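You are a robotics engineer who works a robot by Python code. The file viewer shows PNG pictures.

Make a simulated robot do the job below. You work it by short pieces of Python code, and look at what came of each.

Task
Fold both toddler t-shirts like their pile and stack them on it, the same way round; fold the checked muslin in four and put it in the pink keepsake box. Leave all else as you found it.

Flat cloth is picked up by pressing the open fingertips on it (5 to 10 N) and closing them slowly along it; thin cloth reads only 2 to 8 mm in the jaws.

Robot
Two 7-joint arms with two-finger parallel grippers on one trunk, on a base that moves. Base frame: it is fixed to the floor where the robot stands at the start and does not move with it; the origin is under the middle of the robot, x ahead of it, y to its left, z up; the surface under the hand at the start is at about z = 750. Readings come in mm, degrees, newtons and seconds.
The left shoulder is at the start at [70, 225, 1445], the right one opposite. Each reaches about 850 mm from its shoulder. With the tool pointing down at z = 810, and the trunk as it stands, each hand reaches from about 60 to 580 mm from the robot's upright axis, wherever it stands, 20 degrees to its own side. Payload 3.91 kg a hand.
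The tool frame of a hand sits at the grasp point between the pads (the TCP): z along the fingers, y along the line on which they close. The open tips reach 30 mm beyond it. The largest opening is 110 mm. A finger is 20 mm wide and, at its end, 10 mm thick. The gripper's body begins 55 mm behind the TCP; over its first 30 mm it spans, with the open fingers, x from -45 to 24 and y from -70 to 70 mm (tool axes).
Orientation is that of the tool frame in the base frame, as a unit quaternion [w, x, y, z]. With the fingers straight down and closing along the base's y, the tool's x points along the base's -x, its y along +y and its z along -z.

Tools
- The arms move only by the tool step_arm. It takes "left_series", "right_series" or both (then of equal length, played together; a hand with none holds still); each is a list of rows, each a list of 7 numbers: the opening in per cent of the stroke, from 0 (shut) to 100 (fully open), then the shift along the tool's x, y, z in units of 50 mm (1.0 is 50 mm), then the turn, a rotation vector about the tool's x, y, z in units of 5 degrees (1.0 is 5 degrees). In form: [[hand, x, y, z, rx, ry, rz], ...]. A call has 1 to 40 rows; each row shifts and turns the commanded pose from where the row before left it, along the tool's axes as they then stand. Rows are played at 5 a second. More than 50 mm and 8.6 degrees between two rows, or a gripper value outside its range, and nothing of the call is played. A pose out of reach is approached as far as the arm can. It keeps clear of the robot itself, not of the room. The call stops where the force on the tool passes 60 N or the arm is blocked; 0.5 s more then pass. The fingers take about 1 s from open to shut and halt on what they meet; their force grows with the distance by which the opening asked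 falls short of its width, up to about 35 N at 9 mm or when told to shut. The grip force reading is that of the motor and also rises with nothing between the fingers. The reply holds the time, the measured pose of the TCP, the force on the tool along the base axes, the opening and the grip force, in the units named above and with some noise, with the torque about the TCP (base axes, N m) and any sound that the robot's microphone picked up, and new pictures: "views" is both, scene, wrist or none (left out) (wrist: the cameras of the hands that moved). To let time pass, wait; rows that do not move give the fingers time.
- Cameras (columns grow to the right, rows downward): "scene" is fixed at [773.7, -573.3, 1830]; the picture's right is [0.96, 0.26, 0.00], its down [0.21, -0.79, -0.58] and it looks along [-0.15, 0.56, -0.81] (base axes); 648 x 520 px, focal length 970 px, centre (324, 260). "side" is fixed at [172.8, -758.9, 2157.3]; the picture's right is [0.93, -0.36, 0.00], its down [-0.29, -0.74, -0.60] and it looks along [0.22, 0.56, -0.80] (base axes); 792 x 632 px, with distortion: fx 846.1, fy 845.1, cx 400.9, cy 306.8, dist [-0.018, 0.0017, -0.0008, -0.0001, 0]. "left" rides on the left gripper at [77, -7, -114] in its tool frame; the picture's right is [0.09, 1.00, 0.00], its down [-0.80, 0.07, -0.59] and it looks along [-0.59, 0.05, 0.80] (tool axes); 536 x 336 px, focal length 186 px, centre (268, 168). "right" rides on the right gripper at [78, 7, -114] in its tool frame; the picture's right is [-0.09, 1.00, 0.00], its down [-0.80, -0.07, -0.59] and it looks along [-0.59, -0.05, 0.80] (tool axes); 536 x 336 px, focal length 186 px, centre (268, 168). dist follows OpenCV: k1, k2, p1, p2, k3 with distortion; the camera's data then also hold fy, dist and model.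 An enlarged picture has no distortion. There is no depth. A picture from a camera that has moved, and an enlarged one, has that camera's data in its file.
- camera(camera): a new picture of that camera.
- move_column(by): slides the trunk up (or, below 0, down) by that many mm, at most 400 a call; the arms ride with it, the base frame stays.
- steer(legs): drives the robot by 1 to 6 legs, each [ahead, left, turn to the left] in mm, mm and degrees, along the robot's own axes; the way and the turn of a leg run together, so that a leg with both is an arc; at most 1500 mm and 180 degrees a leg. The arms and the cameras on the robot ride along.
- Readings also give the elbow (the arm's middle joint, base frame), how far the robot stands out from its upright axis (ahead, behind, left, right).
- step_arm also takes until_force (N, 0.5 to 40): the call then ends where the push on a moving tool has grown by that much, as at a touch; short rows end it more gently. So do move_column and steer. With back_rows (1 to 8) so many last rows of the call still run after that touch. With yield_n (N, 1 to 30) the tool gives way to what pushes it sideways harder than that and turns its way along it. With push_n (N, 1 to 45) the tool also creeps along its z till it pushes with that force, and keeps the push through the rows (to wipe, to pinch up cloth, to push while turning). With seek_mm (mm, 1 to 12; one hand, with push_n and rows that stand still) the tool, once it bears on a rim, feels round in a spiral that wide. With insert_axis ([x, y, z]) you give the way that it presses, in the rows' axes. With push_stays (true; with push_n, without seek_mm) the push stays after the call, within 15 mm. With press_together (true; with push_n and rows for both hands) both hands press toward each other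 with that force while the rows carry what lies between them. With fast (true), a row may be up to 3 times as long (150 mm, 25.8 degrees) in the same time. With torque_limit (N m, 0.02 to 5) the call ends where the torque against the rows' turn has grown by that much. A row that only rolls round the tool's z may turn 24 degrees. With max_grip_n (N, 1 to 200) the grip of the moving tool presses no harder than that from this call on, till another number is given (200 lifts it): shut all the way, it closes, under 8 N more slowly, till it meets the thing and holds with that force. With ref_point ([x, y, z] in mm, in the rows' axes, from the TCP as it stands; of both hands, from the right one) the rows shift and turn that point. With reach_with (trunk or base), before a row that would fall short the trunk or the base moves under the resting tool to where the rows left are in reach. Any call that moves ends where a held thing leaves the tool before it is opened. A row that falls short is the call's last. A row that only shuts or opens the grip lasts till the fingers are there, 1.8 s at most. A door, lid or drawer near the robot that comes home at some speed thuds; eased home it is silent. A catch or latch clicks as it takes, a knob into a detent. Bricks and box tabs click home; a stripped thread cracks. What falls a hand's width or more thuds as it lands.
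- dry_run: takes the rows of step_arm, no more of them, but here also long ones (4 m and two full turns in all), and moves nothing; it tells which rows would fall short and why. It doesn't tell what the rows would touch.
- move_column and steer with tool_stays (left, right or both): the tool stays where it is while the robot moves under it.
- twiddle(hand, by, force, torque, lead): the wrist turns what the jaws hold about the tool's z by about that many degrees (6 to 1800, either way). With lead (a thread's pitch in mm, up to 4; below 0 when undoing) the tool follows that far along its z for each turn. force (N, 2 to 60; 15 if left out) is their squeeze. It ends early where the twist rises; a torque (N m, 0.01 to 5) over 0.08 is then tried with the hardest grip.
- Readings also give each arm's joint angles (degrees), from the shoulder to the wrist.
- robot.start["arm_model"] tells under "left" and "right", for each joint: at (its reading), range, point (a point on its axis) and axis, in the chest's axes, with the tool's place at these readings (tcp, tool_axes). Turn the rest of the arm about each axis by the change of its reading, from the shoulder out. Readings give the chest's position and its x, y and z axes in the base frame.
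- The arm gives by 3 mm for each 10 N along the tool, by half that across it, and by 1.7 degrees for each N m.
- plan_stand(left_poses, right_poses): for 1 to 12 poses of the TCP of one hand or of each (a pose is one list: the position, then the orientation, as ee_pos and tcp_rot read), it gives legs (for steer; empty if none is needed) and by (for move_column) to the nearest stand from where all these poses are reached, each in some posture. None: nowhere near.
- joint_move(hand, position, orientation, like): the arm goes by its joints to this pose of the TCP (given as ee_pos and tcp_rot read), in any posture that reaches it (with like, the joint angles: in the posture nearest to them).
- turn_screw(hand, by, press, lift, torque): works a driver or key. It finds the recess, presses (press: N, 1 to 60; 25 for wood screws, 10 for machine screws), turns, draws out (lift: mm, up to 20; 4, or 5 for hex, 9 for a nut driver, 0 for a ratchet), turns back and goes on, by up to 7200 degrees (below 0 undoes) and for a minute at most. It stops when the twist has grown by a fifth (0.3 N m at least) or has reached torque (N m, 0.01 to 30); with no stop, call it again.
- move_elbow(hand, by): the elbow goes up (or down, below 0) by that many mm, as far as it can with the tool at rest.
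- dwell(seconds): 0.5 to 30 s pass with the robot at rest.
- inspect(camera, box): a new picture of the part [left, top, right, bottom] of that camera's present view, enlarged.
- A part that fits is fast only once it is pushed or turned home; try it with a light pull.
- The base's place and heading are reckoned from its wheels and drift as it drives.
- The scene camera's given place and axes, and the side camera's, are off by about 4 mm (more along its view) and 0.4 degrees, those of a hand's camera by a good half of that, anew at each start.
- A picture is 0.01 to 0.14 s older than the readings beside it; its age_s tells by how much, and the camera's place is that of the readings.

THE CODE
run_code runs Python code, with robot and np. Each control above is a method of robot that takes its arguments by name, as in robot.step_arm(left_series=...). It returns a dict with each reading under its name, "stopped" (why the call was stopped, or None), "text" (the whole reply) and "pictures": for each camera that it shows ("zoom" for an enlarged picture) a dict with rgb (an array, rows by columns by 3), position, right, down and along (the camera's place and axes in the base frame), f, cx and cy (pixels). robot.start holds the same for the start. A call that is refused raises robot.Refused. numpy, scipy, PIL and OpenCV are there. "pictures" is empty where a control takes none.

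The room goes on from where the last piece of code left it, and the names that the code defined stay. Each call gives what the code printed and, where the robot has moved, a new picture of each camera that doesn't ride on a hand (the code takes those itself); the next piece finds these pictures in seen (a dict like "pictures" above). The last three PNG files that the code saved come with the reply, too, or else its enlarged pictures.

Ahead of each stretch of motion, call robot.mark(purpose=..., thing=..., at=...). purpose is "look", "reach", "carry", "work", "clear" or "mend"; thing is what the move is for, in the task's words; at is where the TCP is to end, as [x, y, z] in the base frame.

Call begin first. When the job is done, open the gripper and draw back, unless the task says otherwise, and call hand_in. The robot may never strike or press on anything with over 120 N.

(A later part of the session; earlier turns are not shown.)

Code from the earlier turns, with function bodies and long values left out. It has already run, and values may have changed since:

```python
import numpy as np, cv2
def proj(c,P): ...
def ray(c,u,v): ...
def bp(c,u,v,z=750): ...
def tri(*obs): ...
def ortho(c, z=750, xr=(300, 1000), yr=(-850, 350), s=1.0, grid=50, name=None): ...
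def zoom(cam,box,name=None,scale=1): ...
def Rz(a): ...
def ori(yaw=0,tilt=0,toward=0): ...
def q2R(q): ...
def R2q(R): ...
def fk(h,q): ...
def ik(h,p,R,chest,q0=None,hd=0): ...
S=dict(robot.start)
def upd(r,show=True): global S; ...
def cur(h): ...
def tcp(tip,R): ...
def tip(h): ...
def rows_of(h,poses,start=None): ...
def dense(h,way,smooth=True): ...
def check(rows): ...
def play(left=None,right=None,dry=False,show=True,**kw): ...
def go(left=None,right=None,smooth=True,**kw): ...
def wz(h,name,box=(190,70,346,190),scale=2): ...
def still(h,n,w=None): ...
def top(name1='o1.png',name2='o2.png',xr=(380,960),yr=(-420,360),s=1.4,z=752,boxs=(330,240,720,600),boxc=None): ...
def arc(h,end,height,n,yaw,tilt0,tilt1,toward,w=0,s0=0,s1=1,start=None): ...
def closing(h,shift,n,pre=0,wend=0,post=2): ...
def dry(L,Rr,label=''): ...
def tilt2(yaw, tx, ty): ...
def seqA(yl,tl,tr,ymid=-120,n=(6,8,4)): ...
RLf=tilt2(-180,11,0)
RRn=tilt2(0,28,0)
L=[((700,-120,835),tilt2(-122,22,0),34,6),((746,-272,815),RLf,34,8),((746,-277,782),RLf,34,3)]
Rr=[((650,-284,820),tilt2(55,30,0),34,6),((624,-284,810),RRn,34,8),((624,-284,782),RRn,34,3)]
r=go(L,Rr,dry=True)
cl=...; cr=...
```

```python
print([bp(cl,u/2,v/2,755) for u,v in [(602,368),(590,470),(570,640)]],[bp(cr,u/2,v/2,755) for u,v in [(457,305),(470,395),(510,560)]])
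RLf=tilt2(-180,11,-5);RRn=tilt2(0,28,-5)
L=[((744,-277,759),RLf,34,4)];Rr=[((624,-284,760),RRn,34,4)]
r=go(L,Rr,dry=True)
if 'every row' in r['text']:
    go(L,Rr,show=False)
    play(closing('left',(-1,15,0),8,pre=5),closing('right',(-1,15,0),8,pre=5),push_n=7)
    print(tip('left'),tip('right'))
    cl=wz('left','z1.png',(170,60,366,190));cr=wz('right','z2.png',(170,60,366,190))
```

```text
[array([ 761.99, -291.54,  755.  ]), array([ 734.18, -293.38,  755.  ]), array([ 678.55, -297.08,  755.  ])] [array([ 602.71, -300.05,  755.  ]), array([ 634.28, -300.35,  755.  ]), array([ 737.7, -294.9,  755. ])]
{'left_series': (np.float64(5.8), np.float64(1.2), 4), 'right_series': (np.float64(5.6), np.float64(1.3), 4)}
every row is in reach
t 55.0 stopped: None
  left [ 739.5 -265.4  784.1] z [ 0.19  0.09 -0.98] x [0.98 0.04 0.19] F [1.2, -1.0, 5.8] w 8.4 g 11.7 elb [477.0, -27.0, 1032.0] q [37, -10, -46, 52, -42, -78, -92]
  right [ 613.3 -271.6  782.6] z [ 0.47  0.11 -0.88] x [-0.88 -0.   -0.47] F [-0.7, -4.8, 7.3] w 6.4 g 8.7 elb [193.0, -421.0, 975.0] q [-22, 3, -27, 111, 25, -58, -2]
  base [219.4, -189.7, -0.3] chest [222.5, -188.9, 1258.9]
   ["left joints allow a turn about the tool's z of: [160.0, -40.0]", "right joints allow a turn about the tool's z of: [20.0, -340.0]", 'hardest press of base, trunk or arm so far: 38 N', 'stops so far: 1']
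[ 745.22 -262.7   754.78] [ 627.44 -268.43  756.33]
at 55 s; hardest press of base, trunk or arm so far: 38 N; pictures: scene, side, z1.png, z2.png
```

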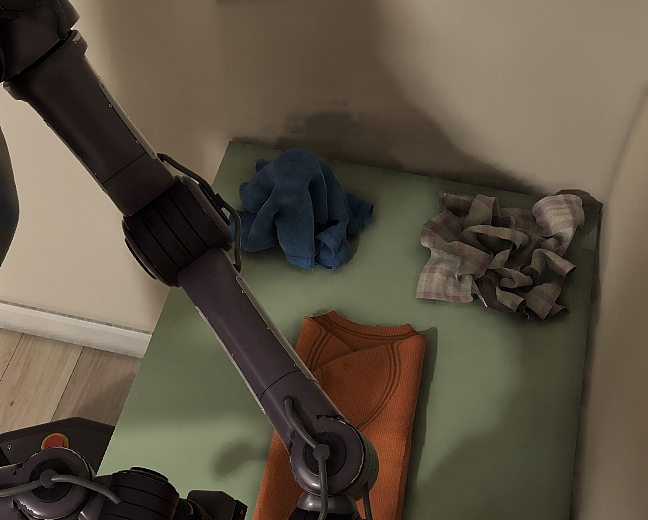

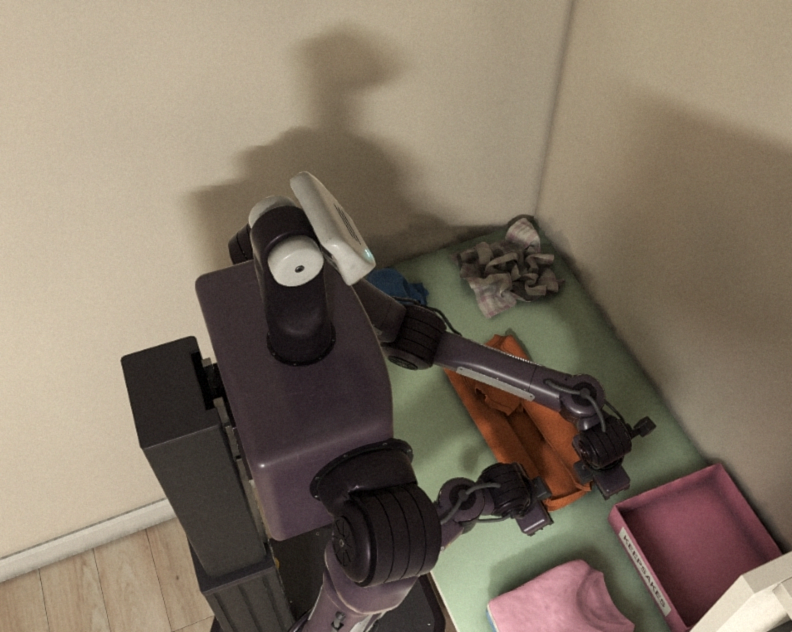

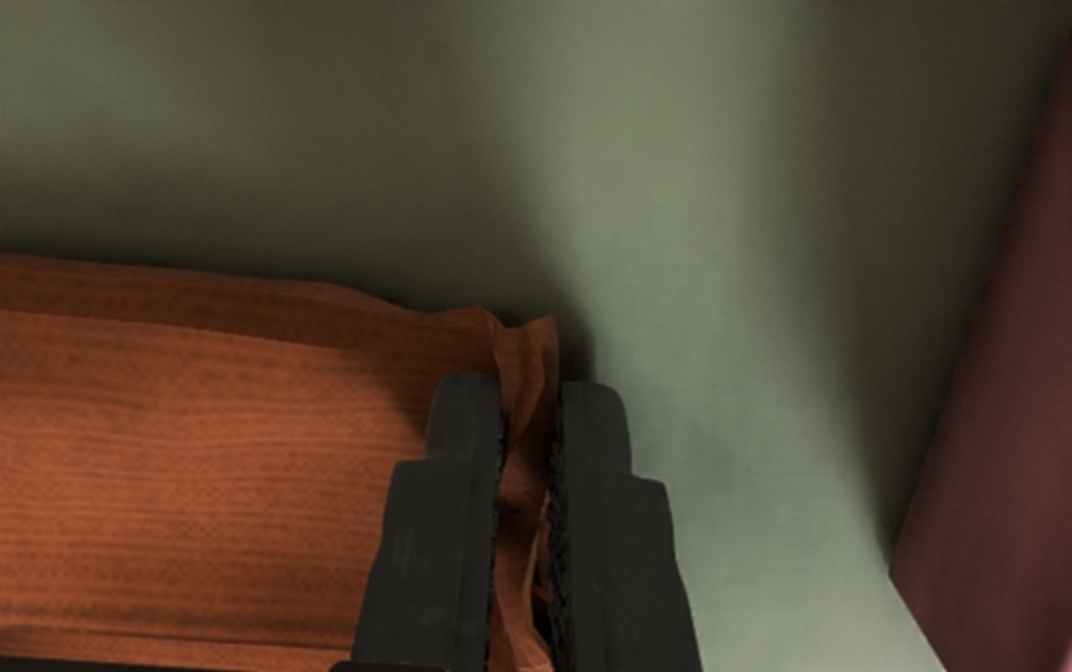

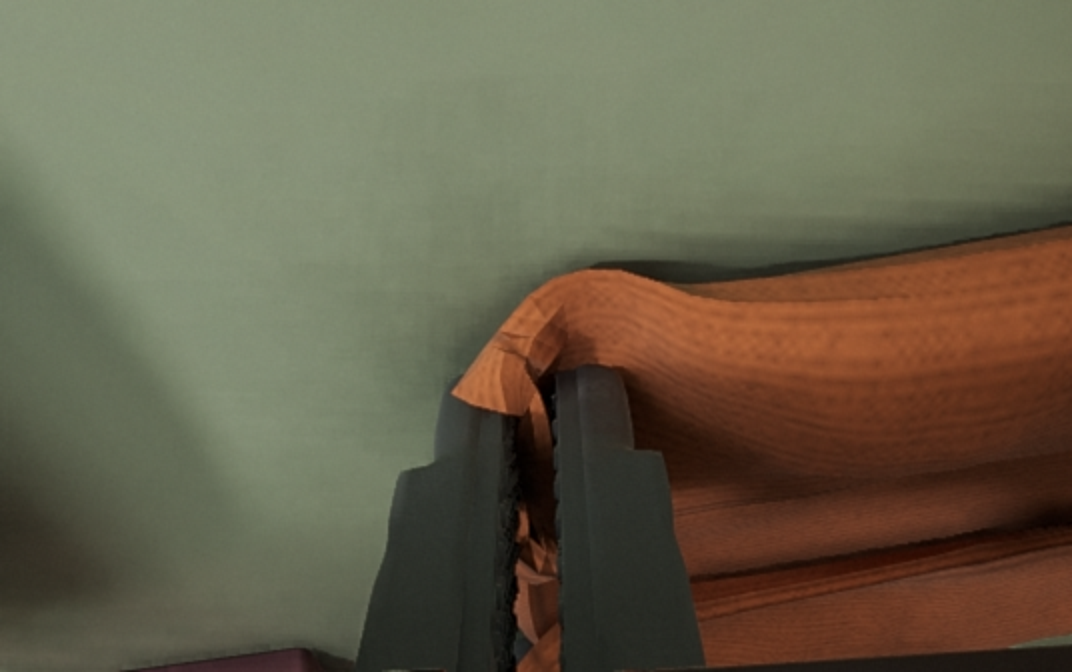

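```python
tl,tr=tip('left'),tip('right')
def liftfold(h,yend,tyend,tx,yaw,xo):
    t=tip(h)
    return [(t+[0,3,40],None,0,3),(t+[0,3,200],tilt2(yaw,tx,0),0,8)]
L=liftfold('left',0,0,12,-180,0);Rr=liftfold('right',0,0,28,0,0)
L2=L+[((738,-170,890),tilt2(-180,12,8),0,6),((734,-65,775),tilt2(-180,12,16),0,8)]
R2=Rr+[((620,-176,890),tilt2(0,28,8),0,6),((616,-71,775),tilt2(0,28,16),0,8)]
r=go(L2,R2,dry=True)
if 'every row' in r['text']:
    robot.mark(purpose='work',thing='orange t-shirt',at=[734,-60,805])
    go(L,Rr)
    a=zoom('side',(400,300,660,560),'z3.png',1.3)
    cl=wz('left','z1.png',(0,0,536,336));cr=wz('right','z2.png',(0,0,536,336))
```

```text
{'left_series': (np.float64(20.0), np.float64(1.3), 25), 'right_series': (np.float64(20.0), np.float64(1.3), 25)}
every row is in reach
t 60.2 stopped: None
  left [ 739.8 -258.5  980.6] z [ 0.2   0.02 -0.98] x [0.98 0.06 0.2 ] F [0.6, 1.2, -0.4] w 7.0 g 7.3 elb [584.0, 0.0, 1307.0] q [101, -4, -108, 75, -73, 3, -8]
  right [ 613.8 -264.7  980.3] z [ 0.46  0.03 -0.89] x [-0.89 -0.05 -0.46] F [-1.4, -1.5, 0.5] w 5.8 g 6.5 elb [416.0, -566.0, 1032.0] q [27, 34, -68, 134, 51, -106, 19]
  base [219.4, -189.6, -0.3] chest [225.2, -188.9, 1257.6]
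   ["left joints allow a turn about the tool's z of: [180.0, -180.0]", "right joints allow a turn about the tool's z of: [160.0, 0.0]", 'hardest press of base, trunk or arm so far: 38 N', 'stops so far: 1']
at 60 s; hardest press of base, trunk or arm so far: 38 N; pictures: scene, side, z3.png, z1.png, z2.png
```

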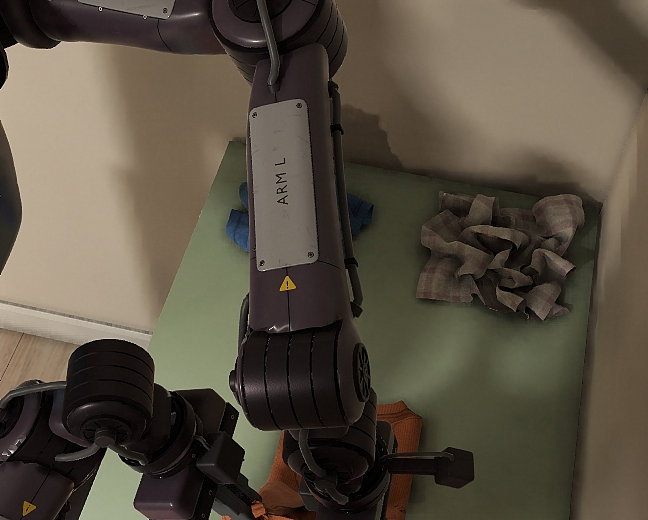

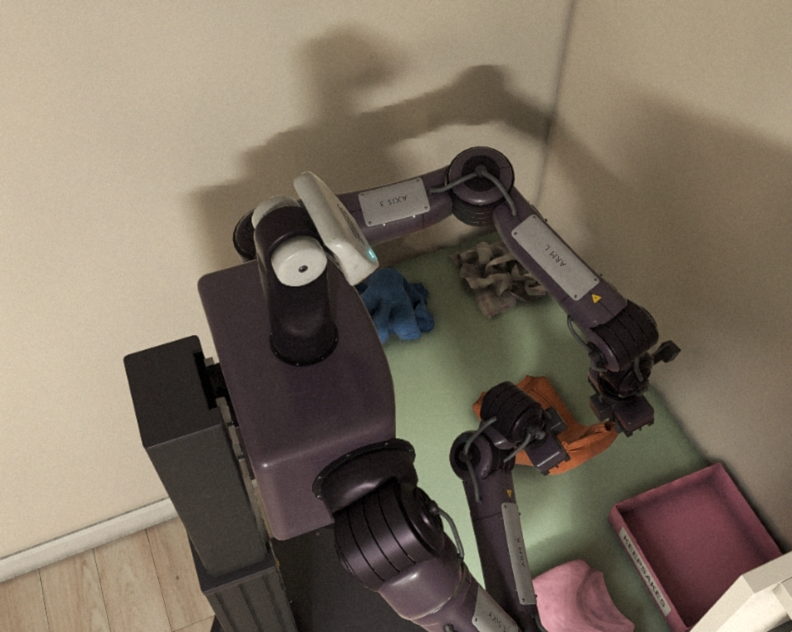

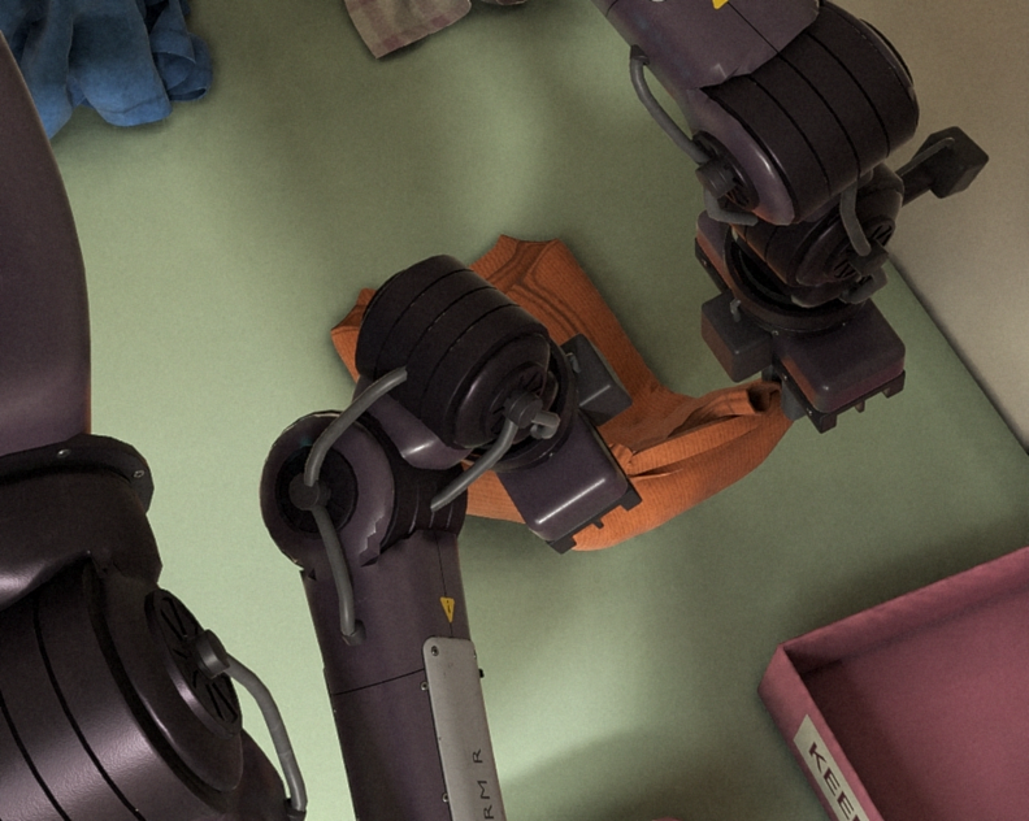

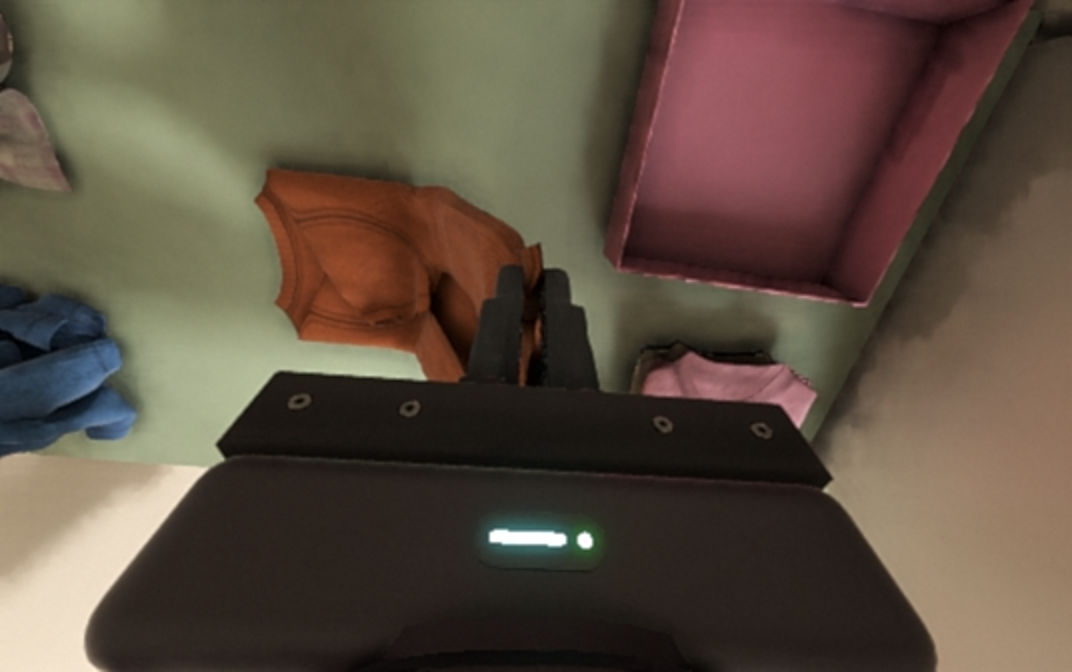

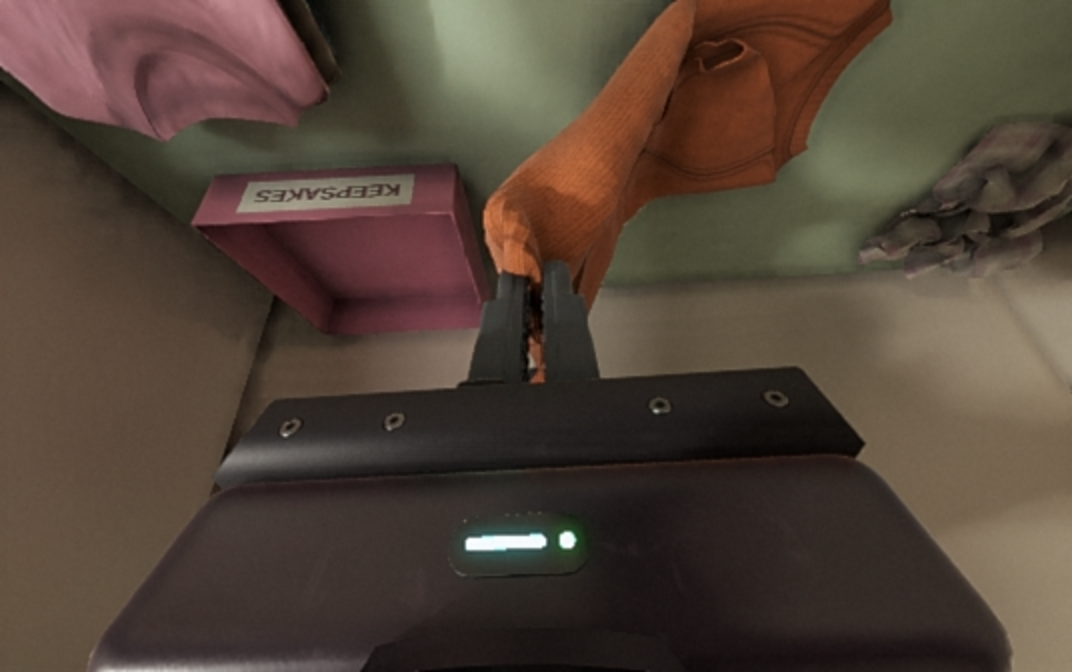

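```python
for n,uv in [('far sh',(268,170)),('far tip',(255,200)),('near tip',(275,303)),('near sh',(299,340)),('kink far',(413,187)),('kink near',(415,350))]:
    print(n,bp(cl,uv[0]/2,uv[1]/2,757))
for n,uv in [('far sh',(560,239)),('far tip',(502,236)),('near tip',(362,290)),('near sh',(332,330))]:
    print(n,bp(a,uv[0]/1.3,uv[1]/1.3,757))
print(tri((cl,268/2,170/2),(a,560/1.3,239/1.3)),tri((cl,255/2,200/2),(a,502/1.3,236/1.3)))
print(tip('left'),tip('right'))
```

```text
far sh [753.38 -27.69 757.  ]
far tip [726.82 -12.83 757.  ]
near tip [630.39 -16.3  757.  ]
near sh [592.09 -34.82 757.  ]
kink far [ 757.71 -149.73  757.  ]
kink near [ 597.02 -153.23  757.  ]
far sh [756.23 -28.39 757.  ]
far tip [723.55 -13.42 757.  ]
near tip [626.03 -17.81 757.  ]
near sh [597.33 -37.08 757.  ]
(array([753.97, -31.2 , 762.48]), [array([0.1, 0. ]), array([-0.1, -0. ])]) (array([725.82, -10.04, 751.84]), [array([0.4, 0.1]), array([-0.2, -0.7])])
[ 745.88 -258.02  951.23] [ 627.65 -263.94  953.7 ]
at 60 s; hardest press of base, trunk or arm so far: 38 N; pictures: none, as the robot has not moved
```

```python
L=[((746,-256,908),None,0,4),((745,-215,900),tilt2(-180,12,3),0,3),((743,-150,882),tilt2(-180,12,8),0,4),((741,-100,846),tilt2(-180,12,12),0,4)]
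Rr=[((628,-262,908),None,0,4),((626,-221,900),tilt2(0,28,3),0,3),((624,-156,882),tilt2(0,28,8),0,4),((621,-106,846),tilt2(0,28,12),0,4)]
r=go(L+[((739,-54,778),tilt2(-180,12,18),0,6)],Rr+[((619,-60,778),tilt2(0,28,18),0,6)],dry=True)
if 'every row' in r['text']:
    go(L,Rr)
    a=zoom('side',(400,300,660,560),'z3.png',1.3)
    cl=wz('left','z1.png',(70,0,466,240));cr=wz('right','z2.png',(70,0,466,240))
```

```text
{'left_series': (np.float64(17.5), np.float64(1.2), 21), 'right_series': (np.float64(17.4), np.float64(1.3), 21)}
every row is in reach
t 64.6 stopped: None
  left [734.7 -93.5 875. ] z [ 0.22 -0.19 -0.96] x [0.97 0.1  0.21] F [2.1, -0.5, -0.8] w 7.0 g 7.2 elb [555.0, 180.0, 1264.0] q [93, 32, -120, 97, -46, -7, -22]
  right [ 605.8 -101.2  871.5] z [ 0.48 -0.16 -0.86] x [-0.88 -0.15 -0.46] F [-2.2, -1.0, 1.2] w 5.5 g 5.6 elb [477.0, -416.0, 1022.0] q [38, 4, -92, 96, 41, -104, 42]
  base [219.4, -189.6, -0.3] chest [225.3, -186.6, 1257.9]
   ["left joints allow a turn about the tool's z of: [160.0, -210.0]", "right joints allow a turn about the tool's z of: [150.0, -30.0]", 'hardest press of base, trunk or arm so far: 38 N', 'stops so far: 1']
at 65 s; hardest press of base, trunk or arm so far: 38 N; pictures: scene, side, z3.png, z1.png, z2.png
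```

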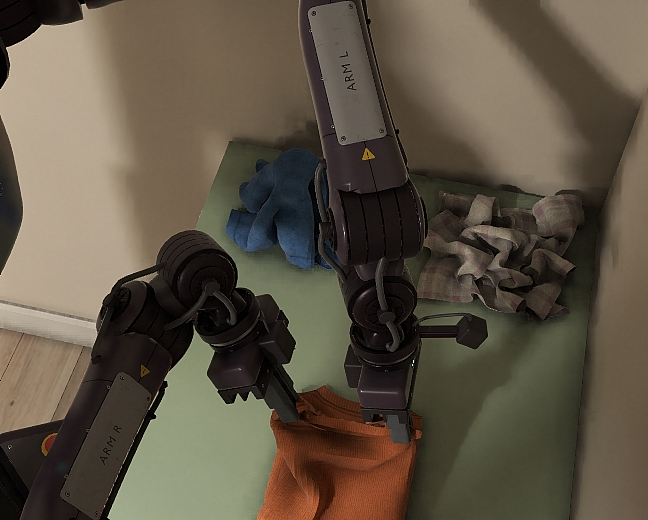

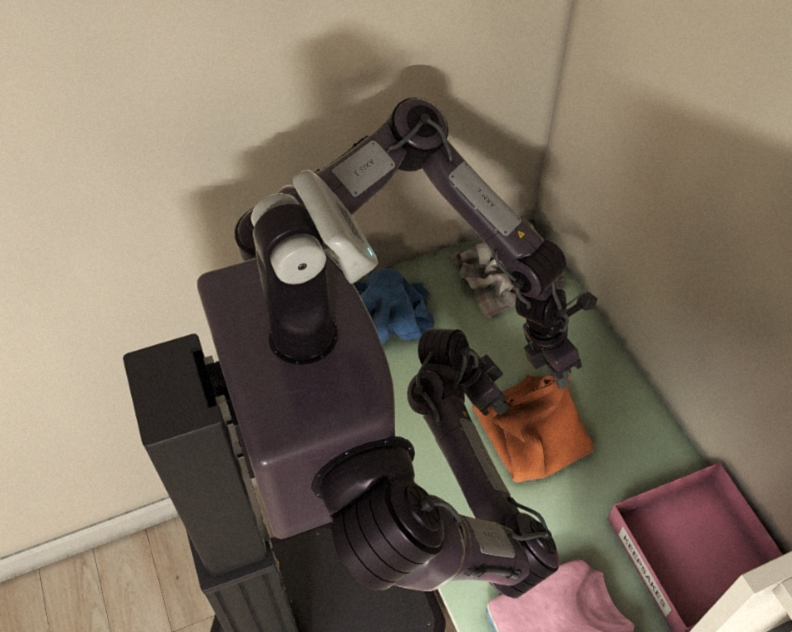

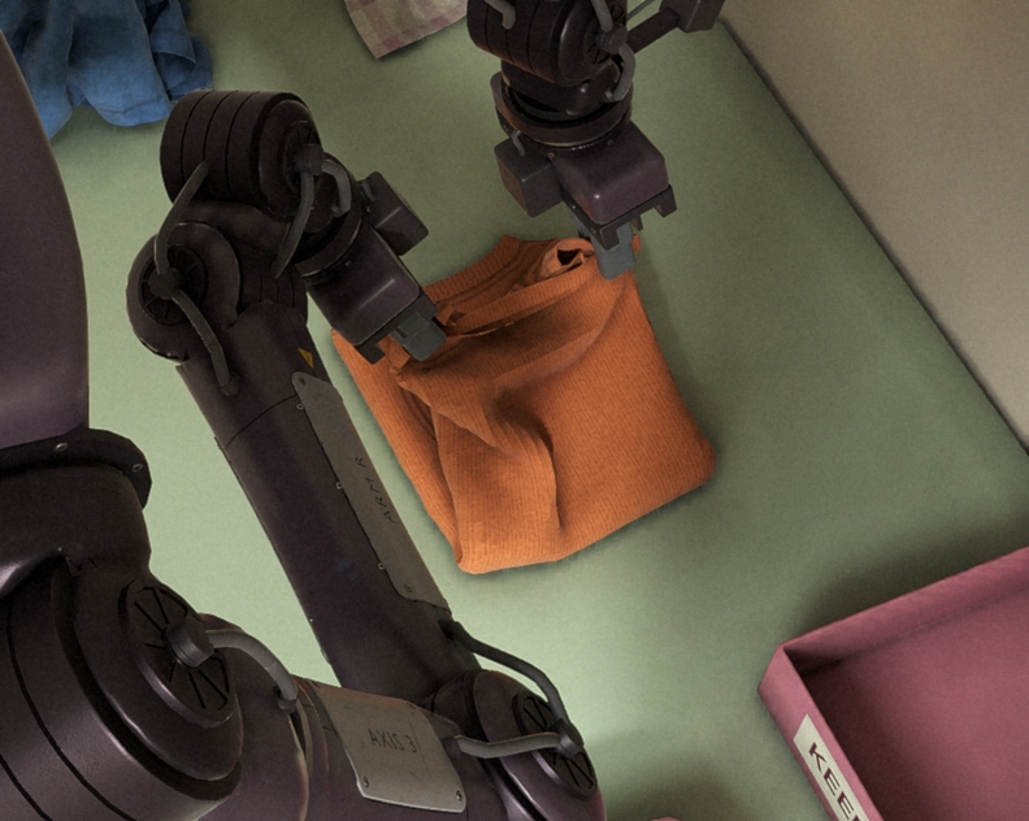

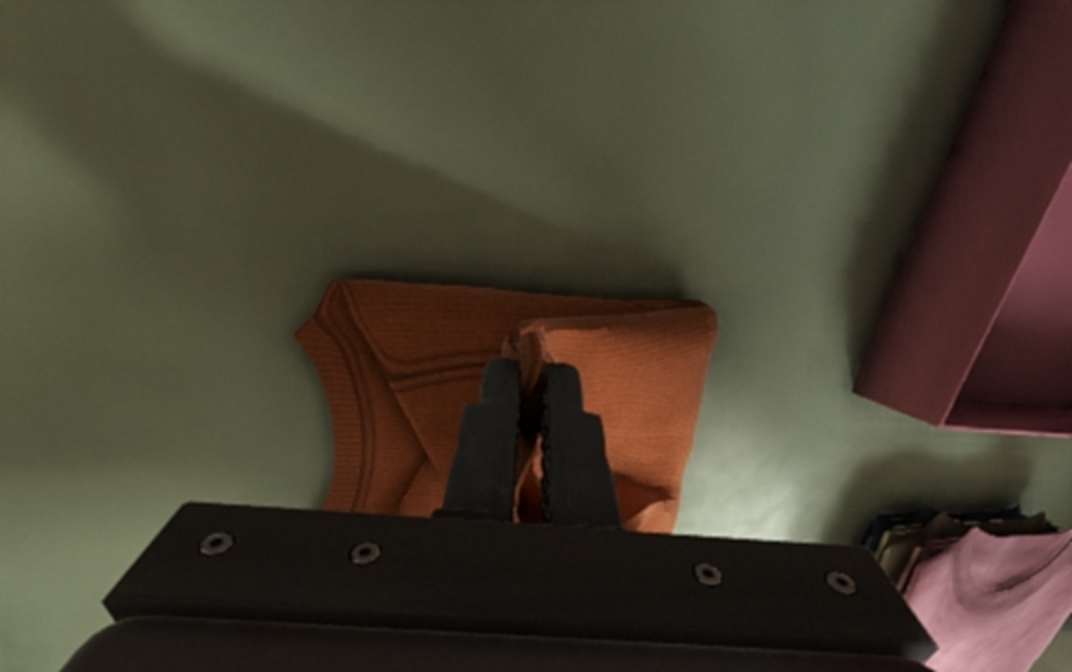

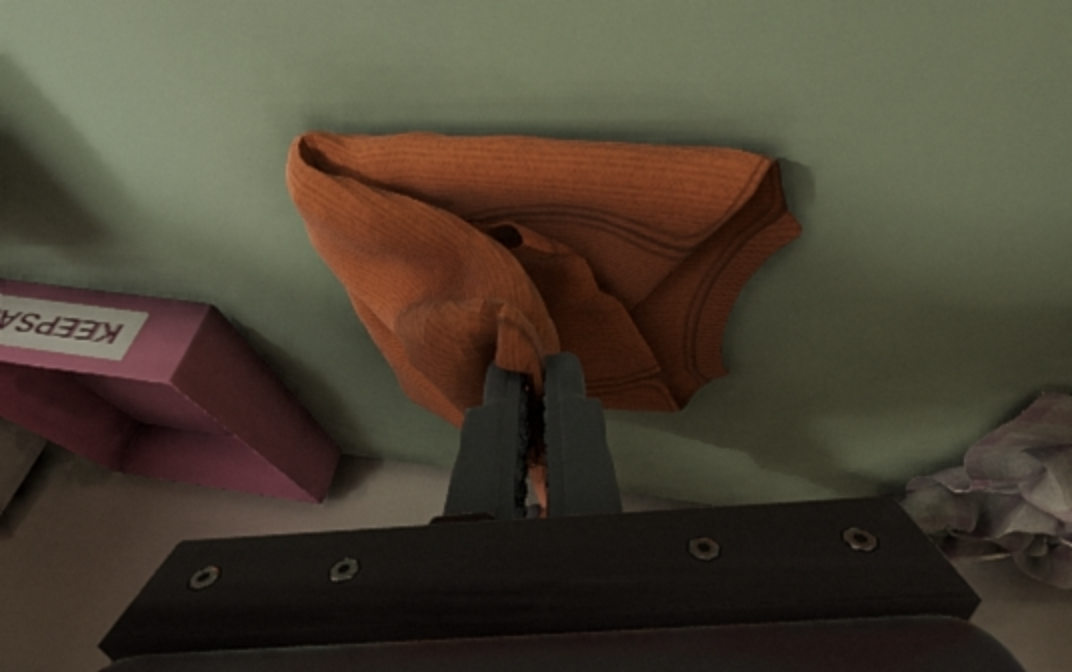

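```python
print(bp(cl,337/2,281/2,760),bp(cl,296/2,335/2,753),bp(cl,716/2,315/2,760),bp(cr,290/2,160/2,760),bp(cr,775/2,158/2,760),bp(cr,800/2,230/2,753))
L=[((740,-68,808),tilt2(-180,12,16),0,3),((739,-53,779),tilt2(-180,12,18),0,3)]
Rr=[((618,-74,808),tilt2(0,28,16),0,3),((616,-59,779),tilt2(0,28,18),0,3)]
go(L,Rr)
a=zoom('side',(440,340,640,510),'z3.png',1.3)
cl=wz('left','z1.png',(70,0,466,240));cr=wz('right','z2.png',(70,0,466,240))
```

```text
[753.84 -29.62 760.  ] [727.5  -11.26 753.  ] [ 759.73 -213.92  760.  ] [ 613.76 -220.75  760.  ] [595.62 -38.22 760.  ] [628.21 -15.3  753.  ]
t 66.5 stopped: None
  left [731.9 -43.9 806.8] z [ 0.22 -0.29 -0.93] x [0.97 0.12 0.2 ] F [1.4, 0.1, -0.2] w 7.0 g 7.2 elb [531.0, 215.0, 1226.0] q [85, 39, -123, 92, -32, -5, -35]
  right [601.1 -51.5 804.1] z [ 0.49 -0.25 -0.84] x [-0.87 -0.2  -0.45] F [-1.1, -1.4, 2.2] w 5.5 g 5.7 elb [449.0, -346.0, 1012.0] q [33, -9, -94, 73, 38, -97, 44]
  base [219.4, -189.6, -0.3] chest [225.1, -185.9, 1258.0]
   ["left joints allow a turn about the tool's z of: [150.0, -230.0]", "right joints allow a turn about the tool's z of: [0.0, -50.0]", 'hardest press of base, trunk or arm so far: 38 N', 'stops so far: 1']
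at 67 s; hardest press of base, trunk or arm so far: 38 N; pictures: scene, side, z3.png, z1.png, z2.png
```

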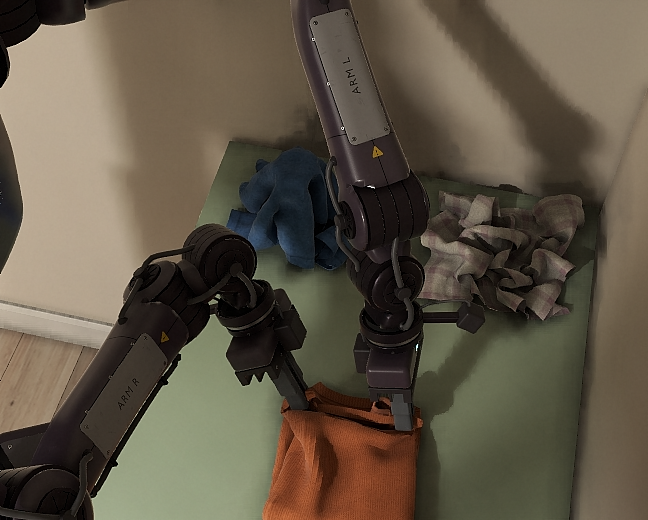

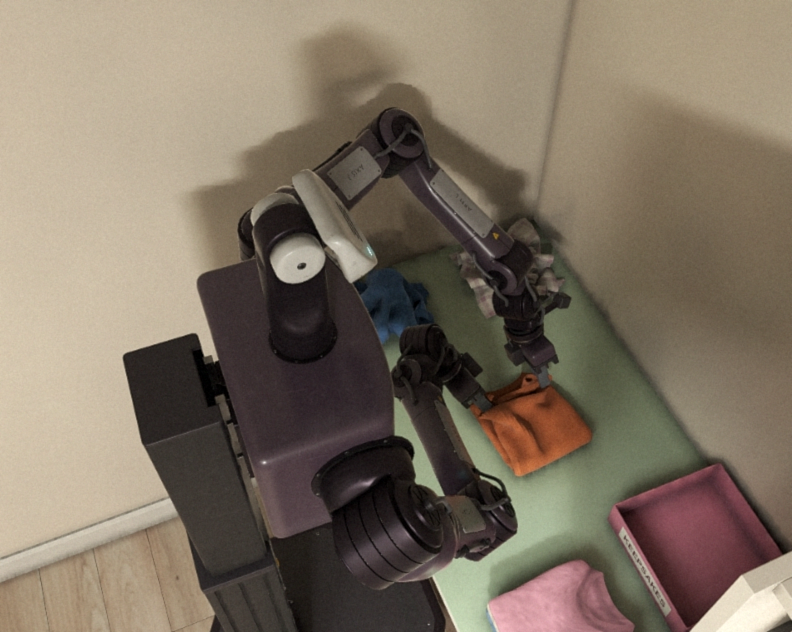

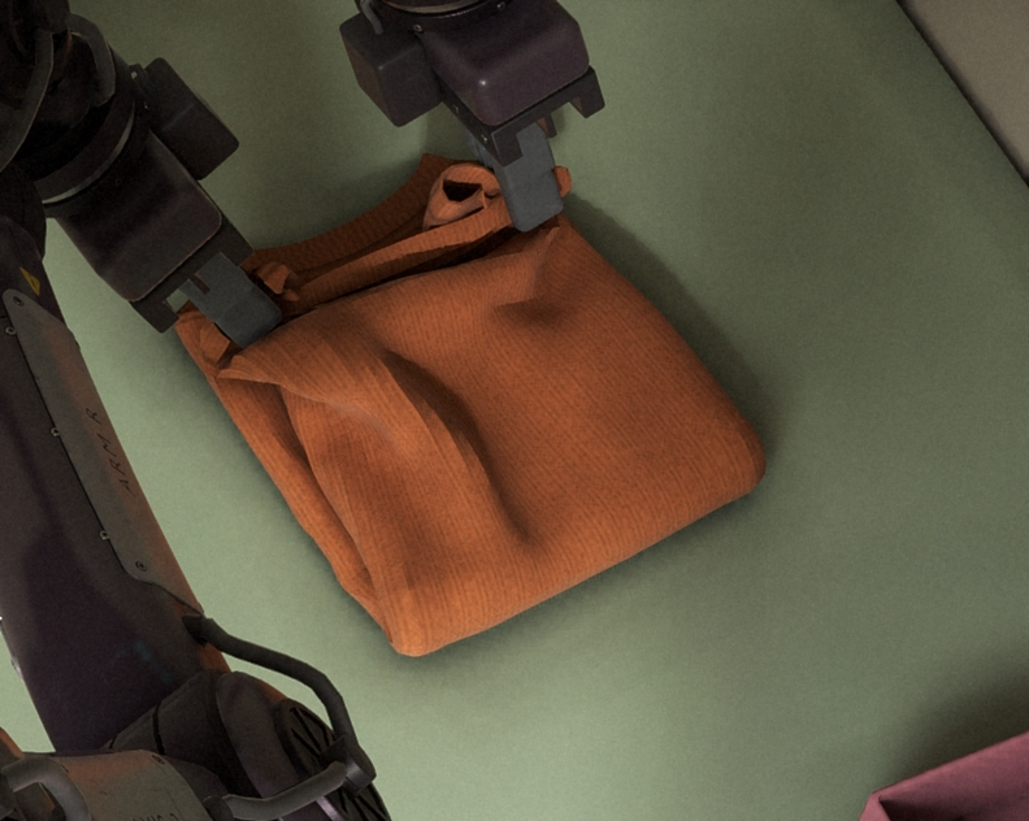

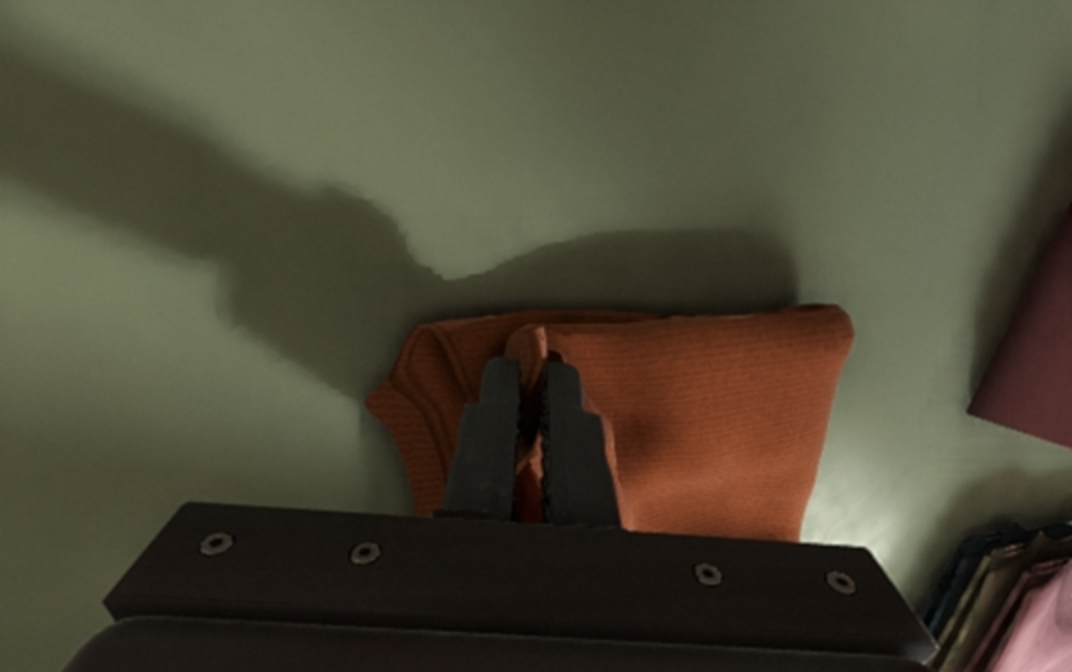

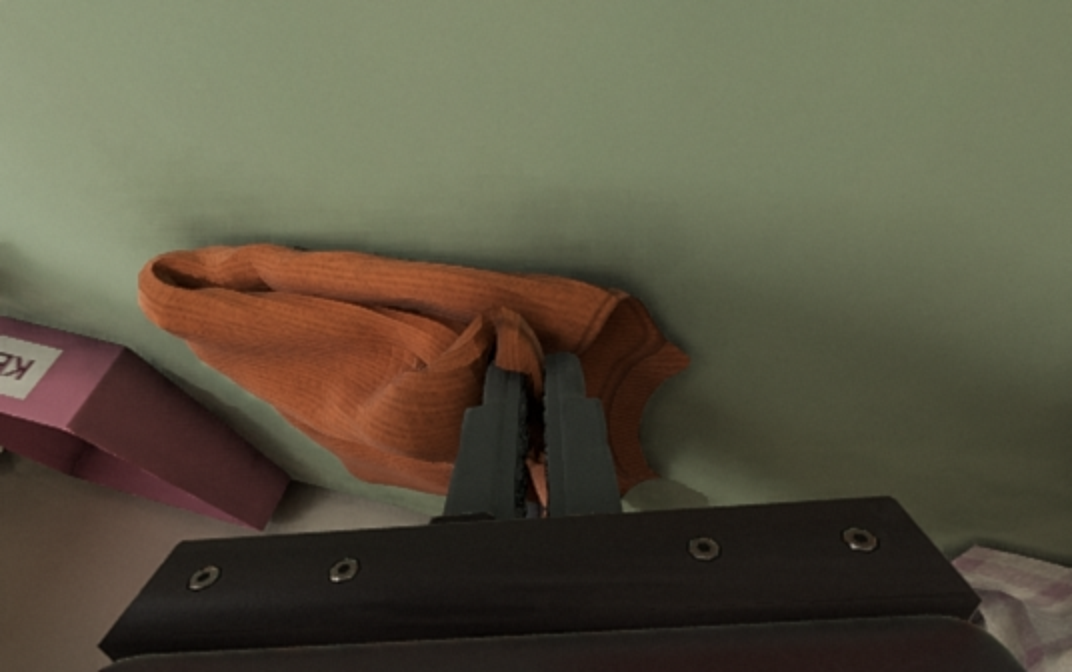

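```python
robot.mark(purpose='clear',thing='orange t-shirt',at=[740,-20,870])
tl,tr=tip('left'),tip('right')
L=[(tl+[0,1,2],None,28,2),(tl+[0,3,3],None,28,2),(tl+[-2,36,4],tilt2(-180,12,6),28,5),(tl+[0,30,70],tilt2(-180,12,0),30,4)]
Rr=[(tr+[0,1,3],None,28,2),(tr+[0,3,5],None,28,2),(tr+[-2,36,6],tilt2(0,28,6),28,5),(tr+[-10,20,70],tilt2(0,28,0),30,4)]
r=go(L,Rr,dry=True)
if 'every row' in r['text']:
    go(L,Rr)
    a=zoom('side',(440,340,640,510),'z3.png',1.3)
    cl=wz('left','z1.png',(120,20,476,220));cr=wz('right','z2.png',(70,0,466,240))
```

```text
{'left_series': (np.float64(16.7), np.float64(2.4), 13), 'right_series': (np.float64(16.8), np.float64(2.4), 13)}
every row is in reach
t 70.4 stopped: None
  left [732.6 -23.3 878.4] z [ 0.21  0.01 -0.98] x [0.98 0.06 0.21] F [1.9, 1.5, 0.1] w 31.0 g 0.0 elb [546.0, 195.0, 1268.0] q [94, 35, -119, 97, -58, -11, -26]
  right [592.4 -39.8 875.2] z [ 0.47  0.03 -0.88] x [-0.88 -0.05 -0.47] F [-2.5, -1.6, 1.1] w 30.7 g 0.0 elb [444.0, -389.0, 1001.0] q [30, -1, -85, 94, 34, -94, 48]
  base [219.4, -189.6, -0.3] chest [225.1, -185.9, 1258.4]
   ["left joints allow a turn about the tool's z of: [160.0, -210.0]", "right joints allow a turn about the tool's z of: [160.0, -210.0]", 'hardest press of base, trunk or arm so far: 38 N', 'stops so far: 1']
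at 70 s; hardest press of base, trunk or arm so far: 38 N; pictures: scene, side, z3.png, z1.png, z2.png
```

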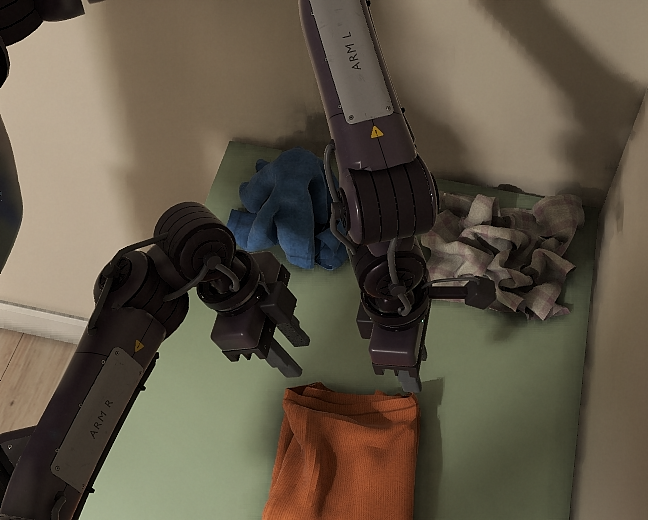

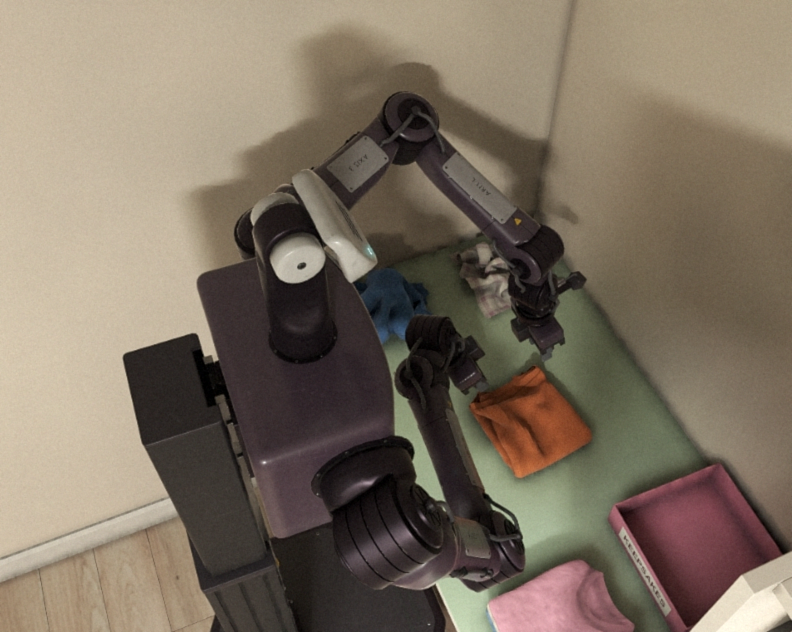

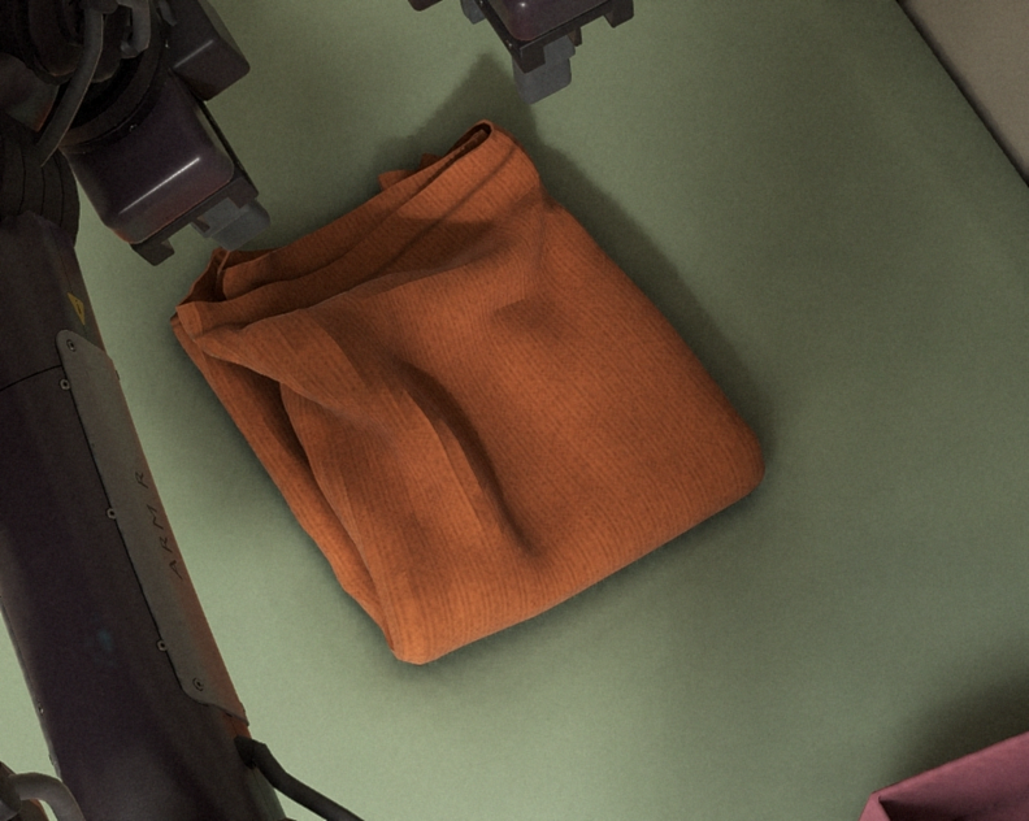

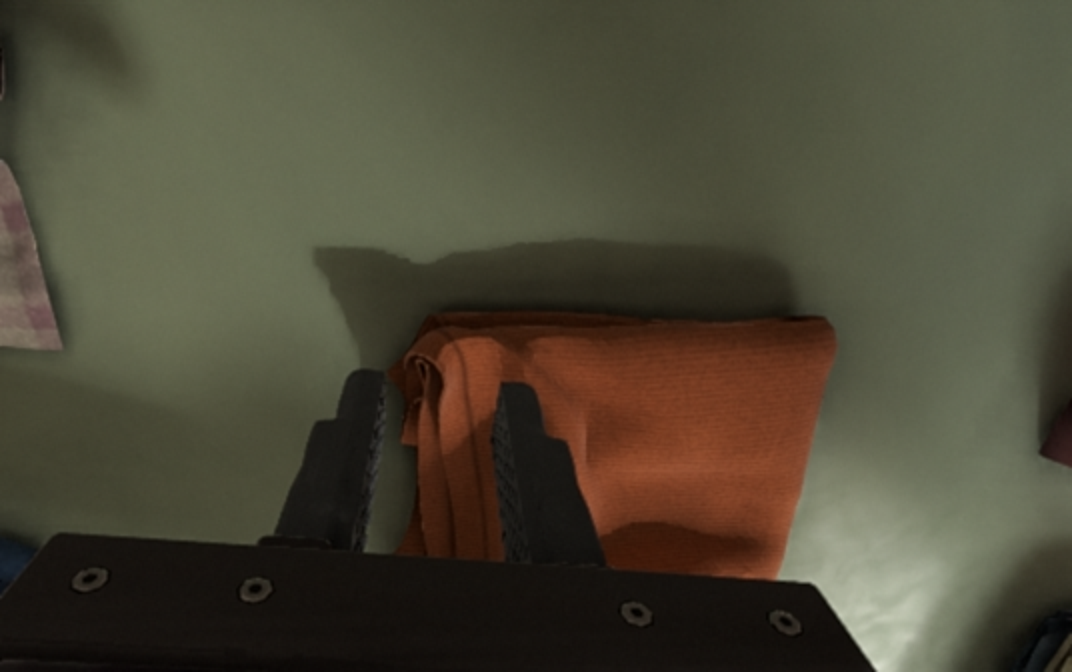

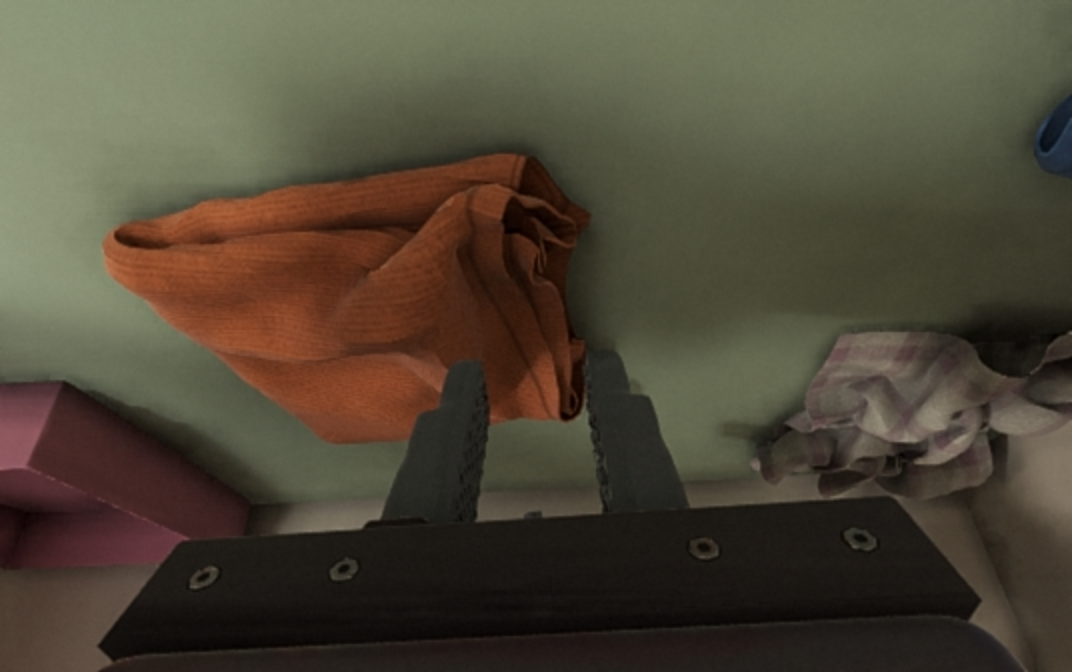

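```python
ortho(a,762,(540,820),(-280,40),3,name='o1.png')
print(tri((cr,104/2,250/2),(a,408/1.3,660/1.3)),tri((cl,835/2,335/2),(a,764/1.3,470/1.3)))
robot.mark(purpose='reach',thing='orange t-shirt',at=[684,-205,825])
RRp=tilt2(0,8,-8)
Rr=[((660,-170,840),tilt2(0,15,-4),46,6),((684,-203,795),RRp,46,4)]
r=go(None,Rr,dry=True)
if 'every row' in r['text']:
    go(None,Rr)
    cr=wz('right','z2.png',(100,0,436,210))
```

```text
(array([ 610.09, -209.31,  772.06]), [array([-1.9, -2.1]), array([ 2.3, -2.6])]) (array([ 767.72, -186.58,  771.19]), [array([ 2.8, -2.5]), array([-5.5,  0.4])])
{'right_series': (np.float64(24.3), np.float64(2.3), 10)}
every row is in reach
t 72.9 stopped: None
  left [732.7 -23.9 877.6] z [ 0.21  0.01 -0.98] x [0.98 0.05 0.21] F [1.2, 0.5, 0.2] w 31.0 g 0.0 elb [546.0, 194.0, 1267.0] q [94, 35, -119, 97, -58, -11, -26]
  right [ 679.3 -206.9  824.2] z [ 0.13  0.15 -0.98] x [-0.99 -0.04 -0.13] F [-0.9, -0.8, 2.1] w 46.7 g 0.0 elb [325.0, -373.0, 963.0] q [3, -6, -27, 96, 19, -91, 5]
  base [219.4, -189.7, -0.3] chest [225.4, -186.5, 1258.4]
   ["right joints allow a turn about the tool's z of: [80.0, -140.0]", 'hardest press of base, trunk or arm so far: 38 N', 'stops so far: 1']
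at 73 s; hardest press of base, trunk or arm so far: 38 N; pictures: scene, side, o1.png, z2.png
```

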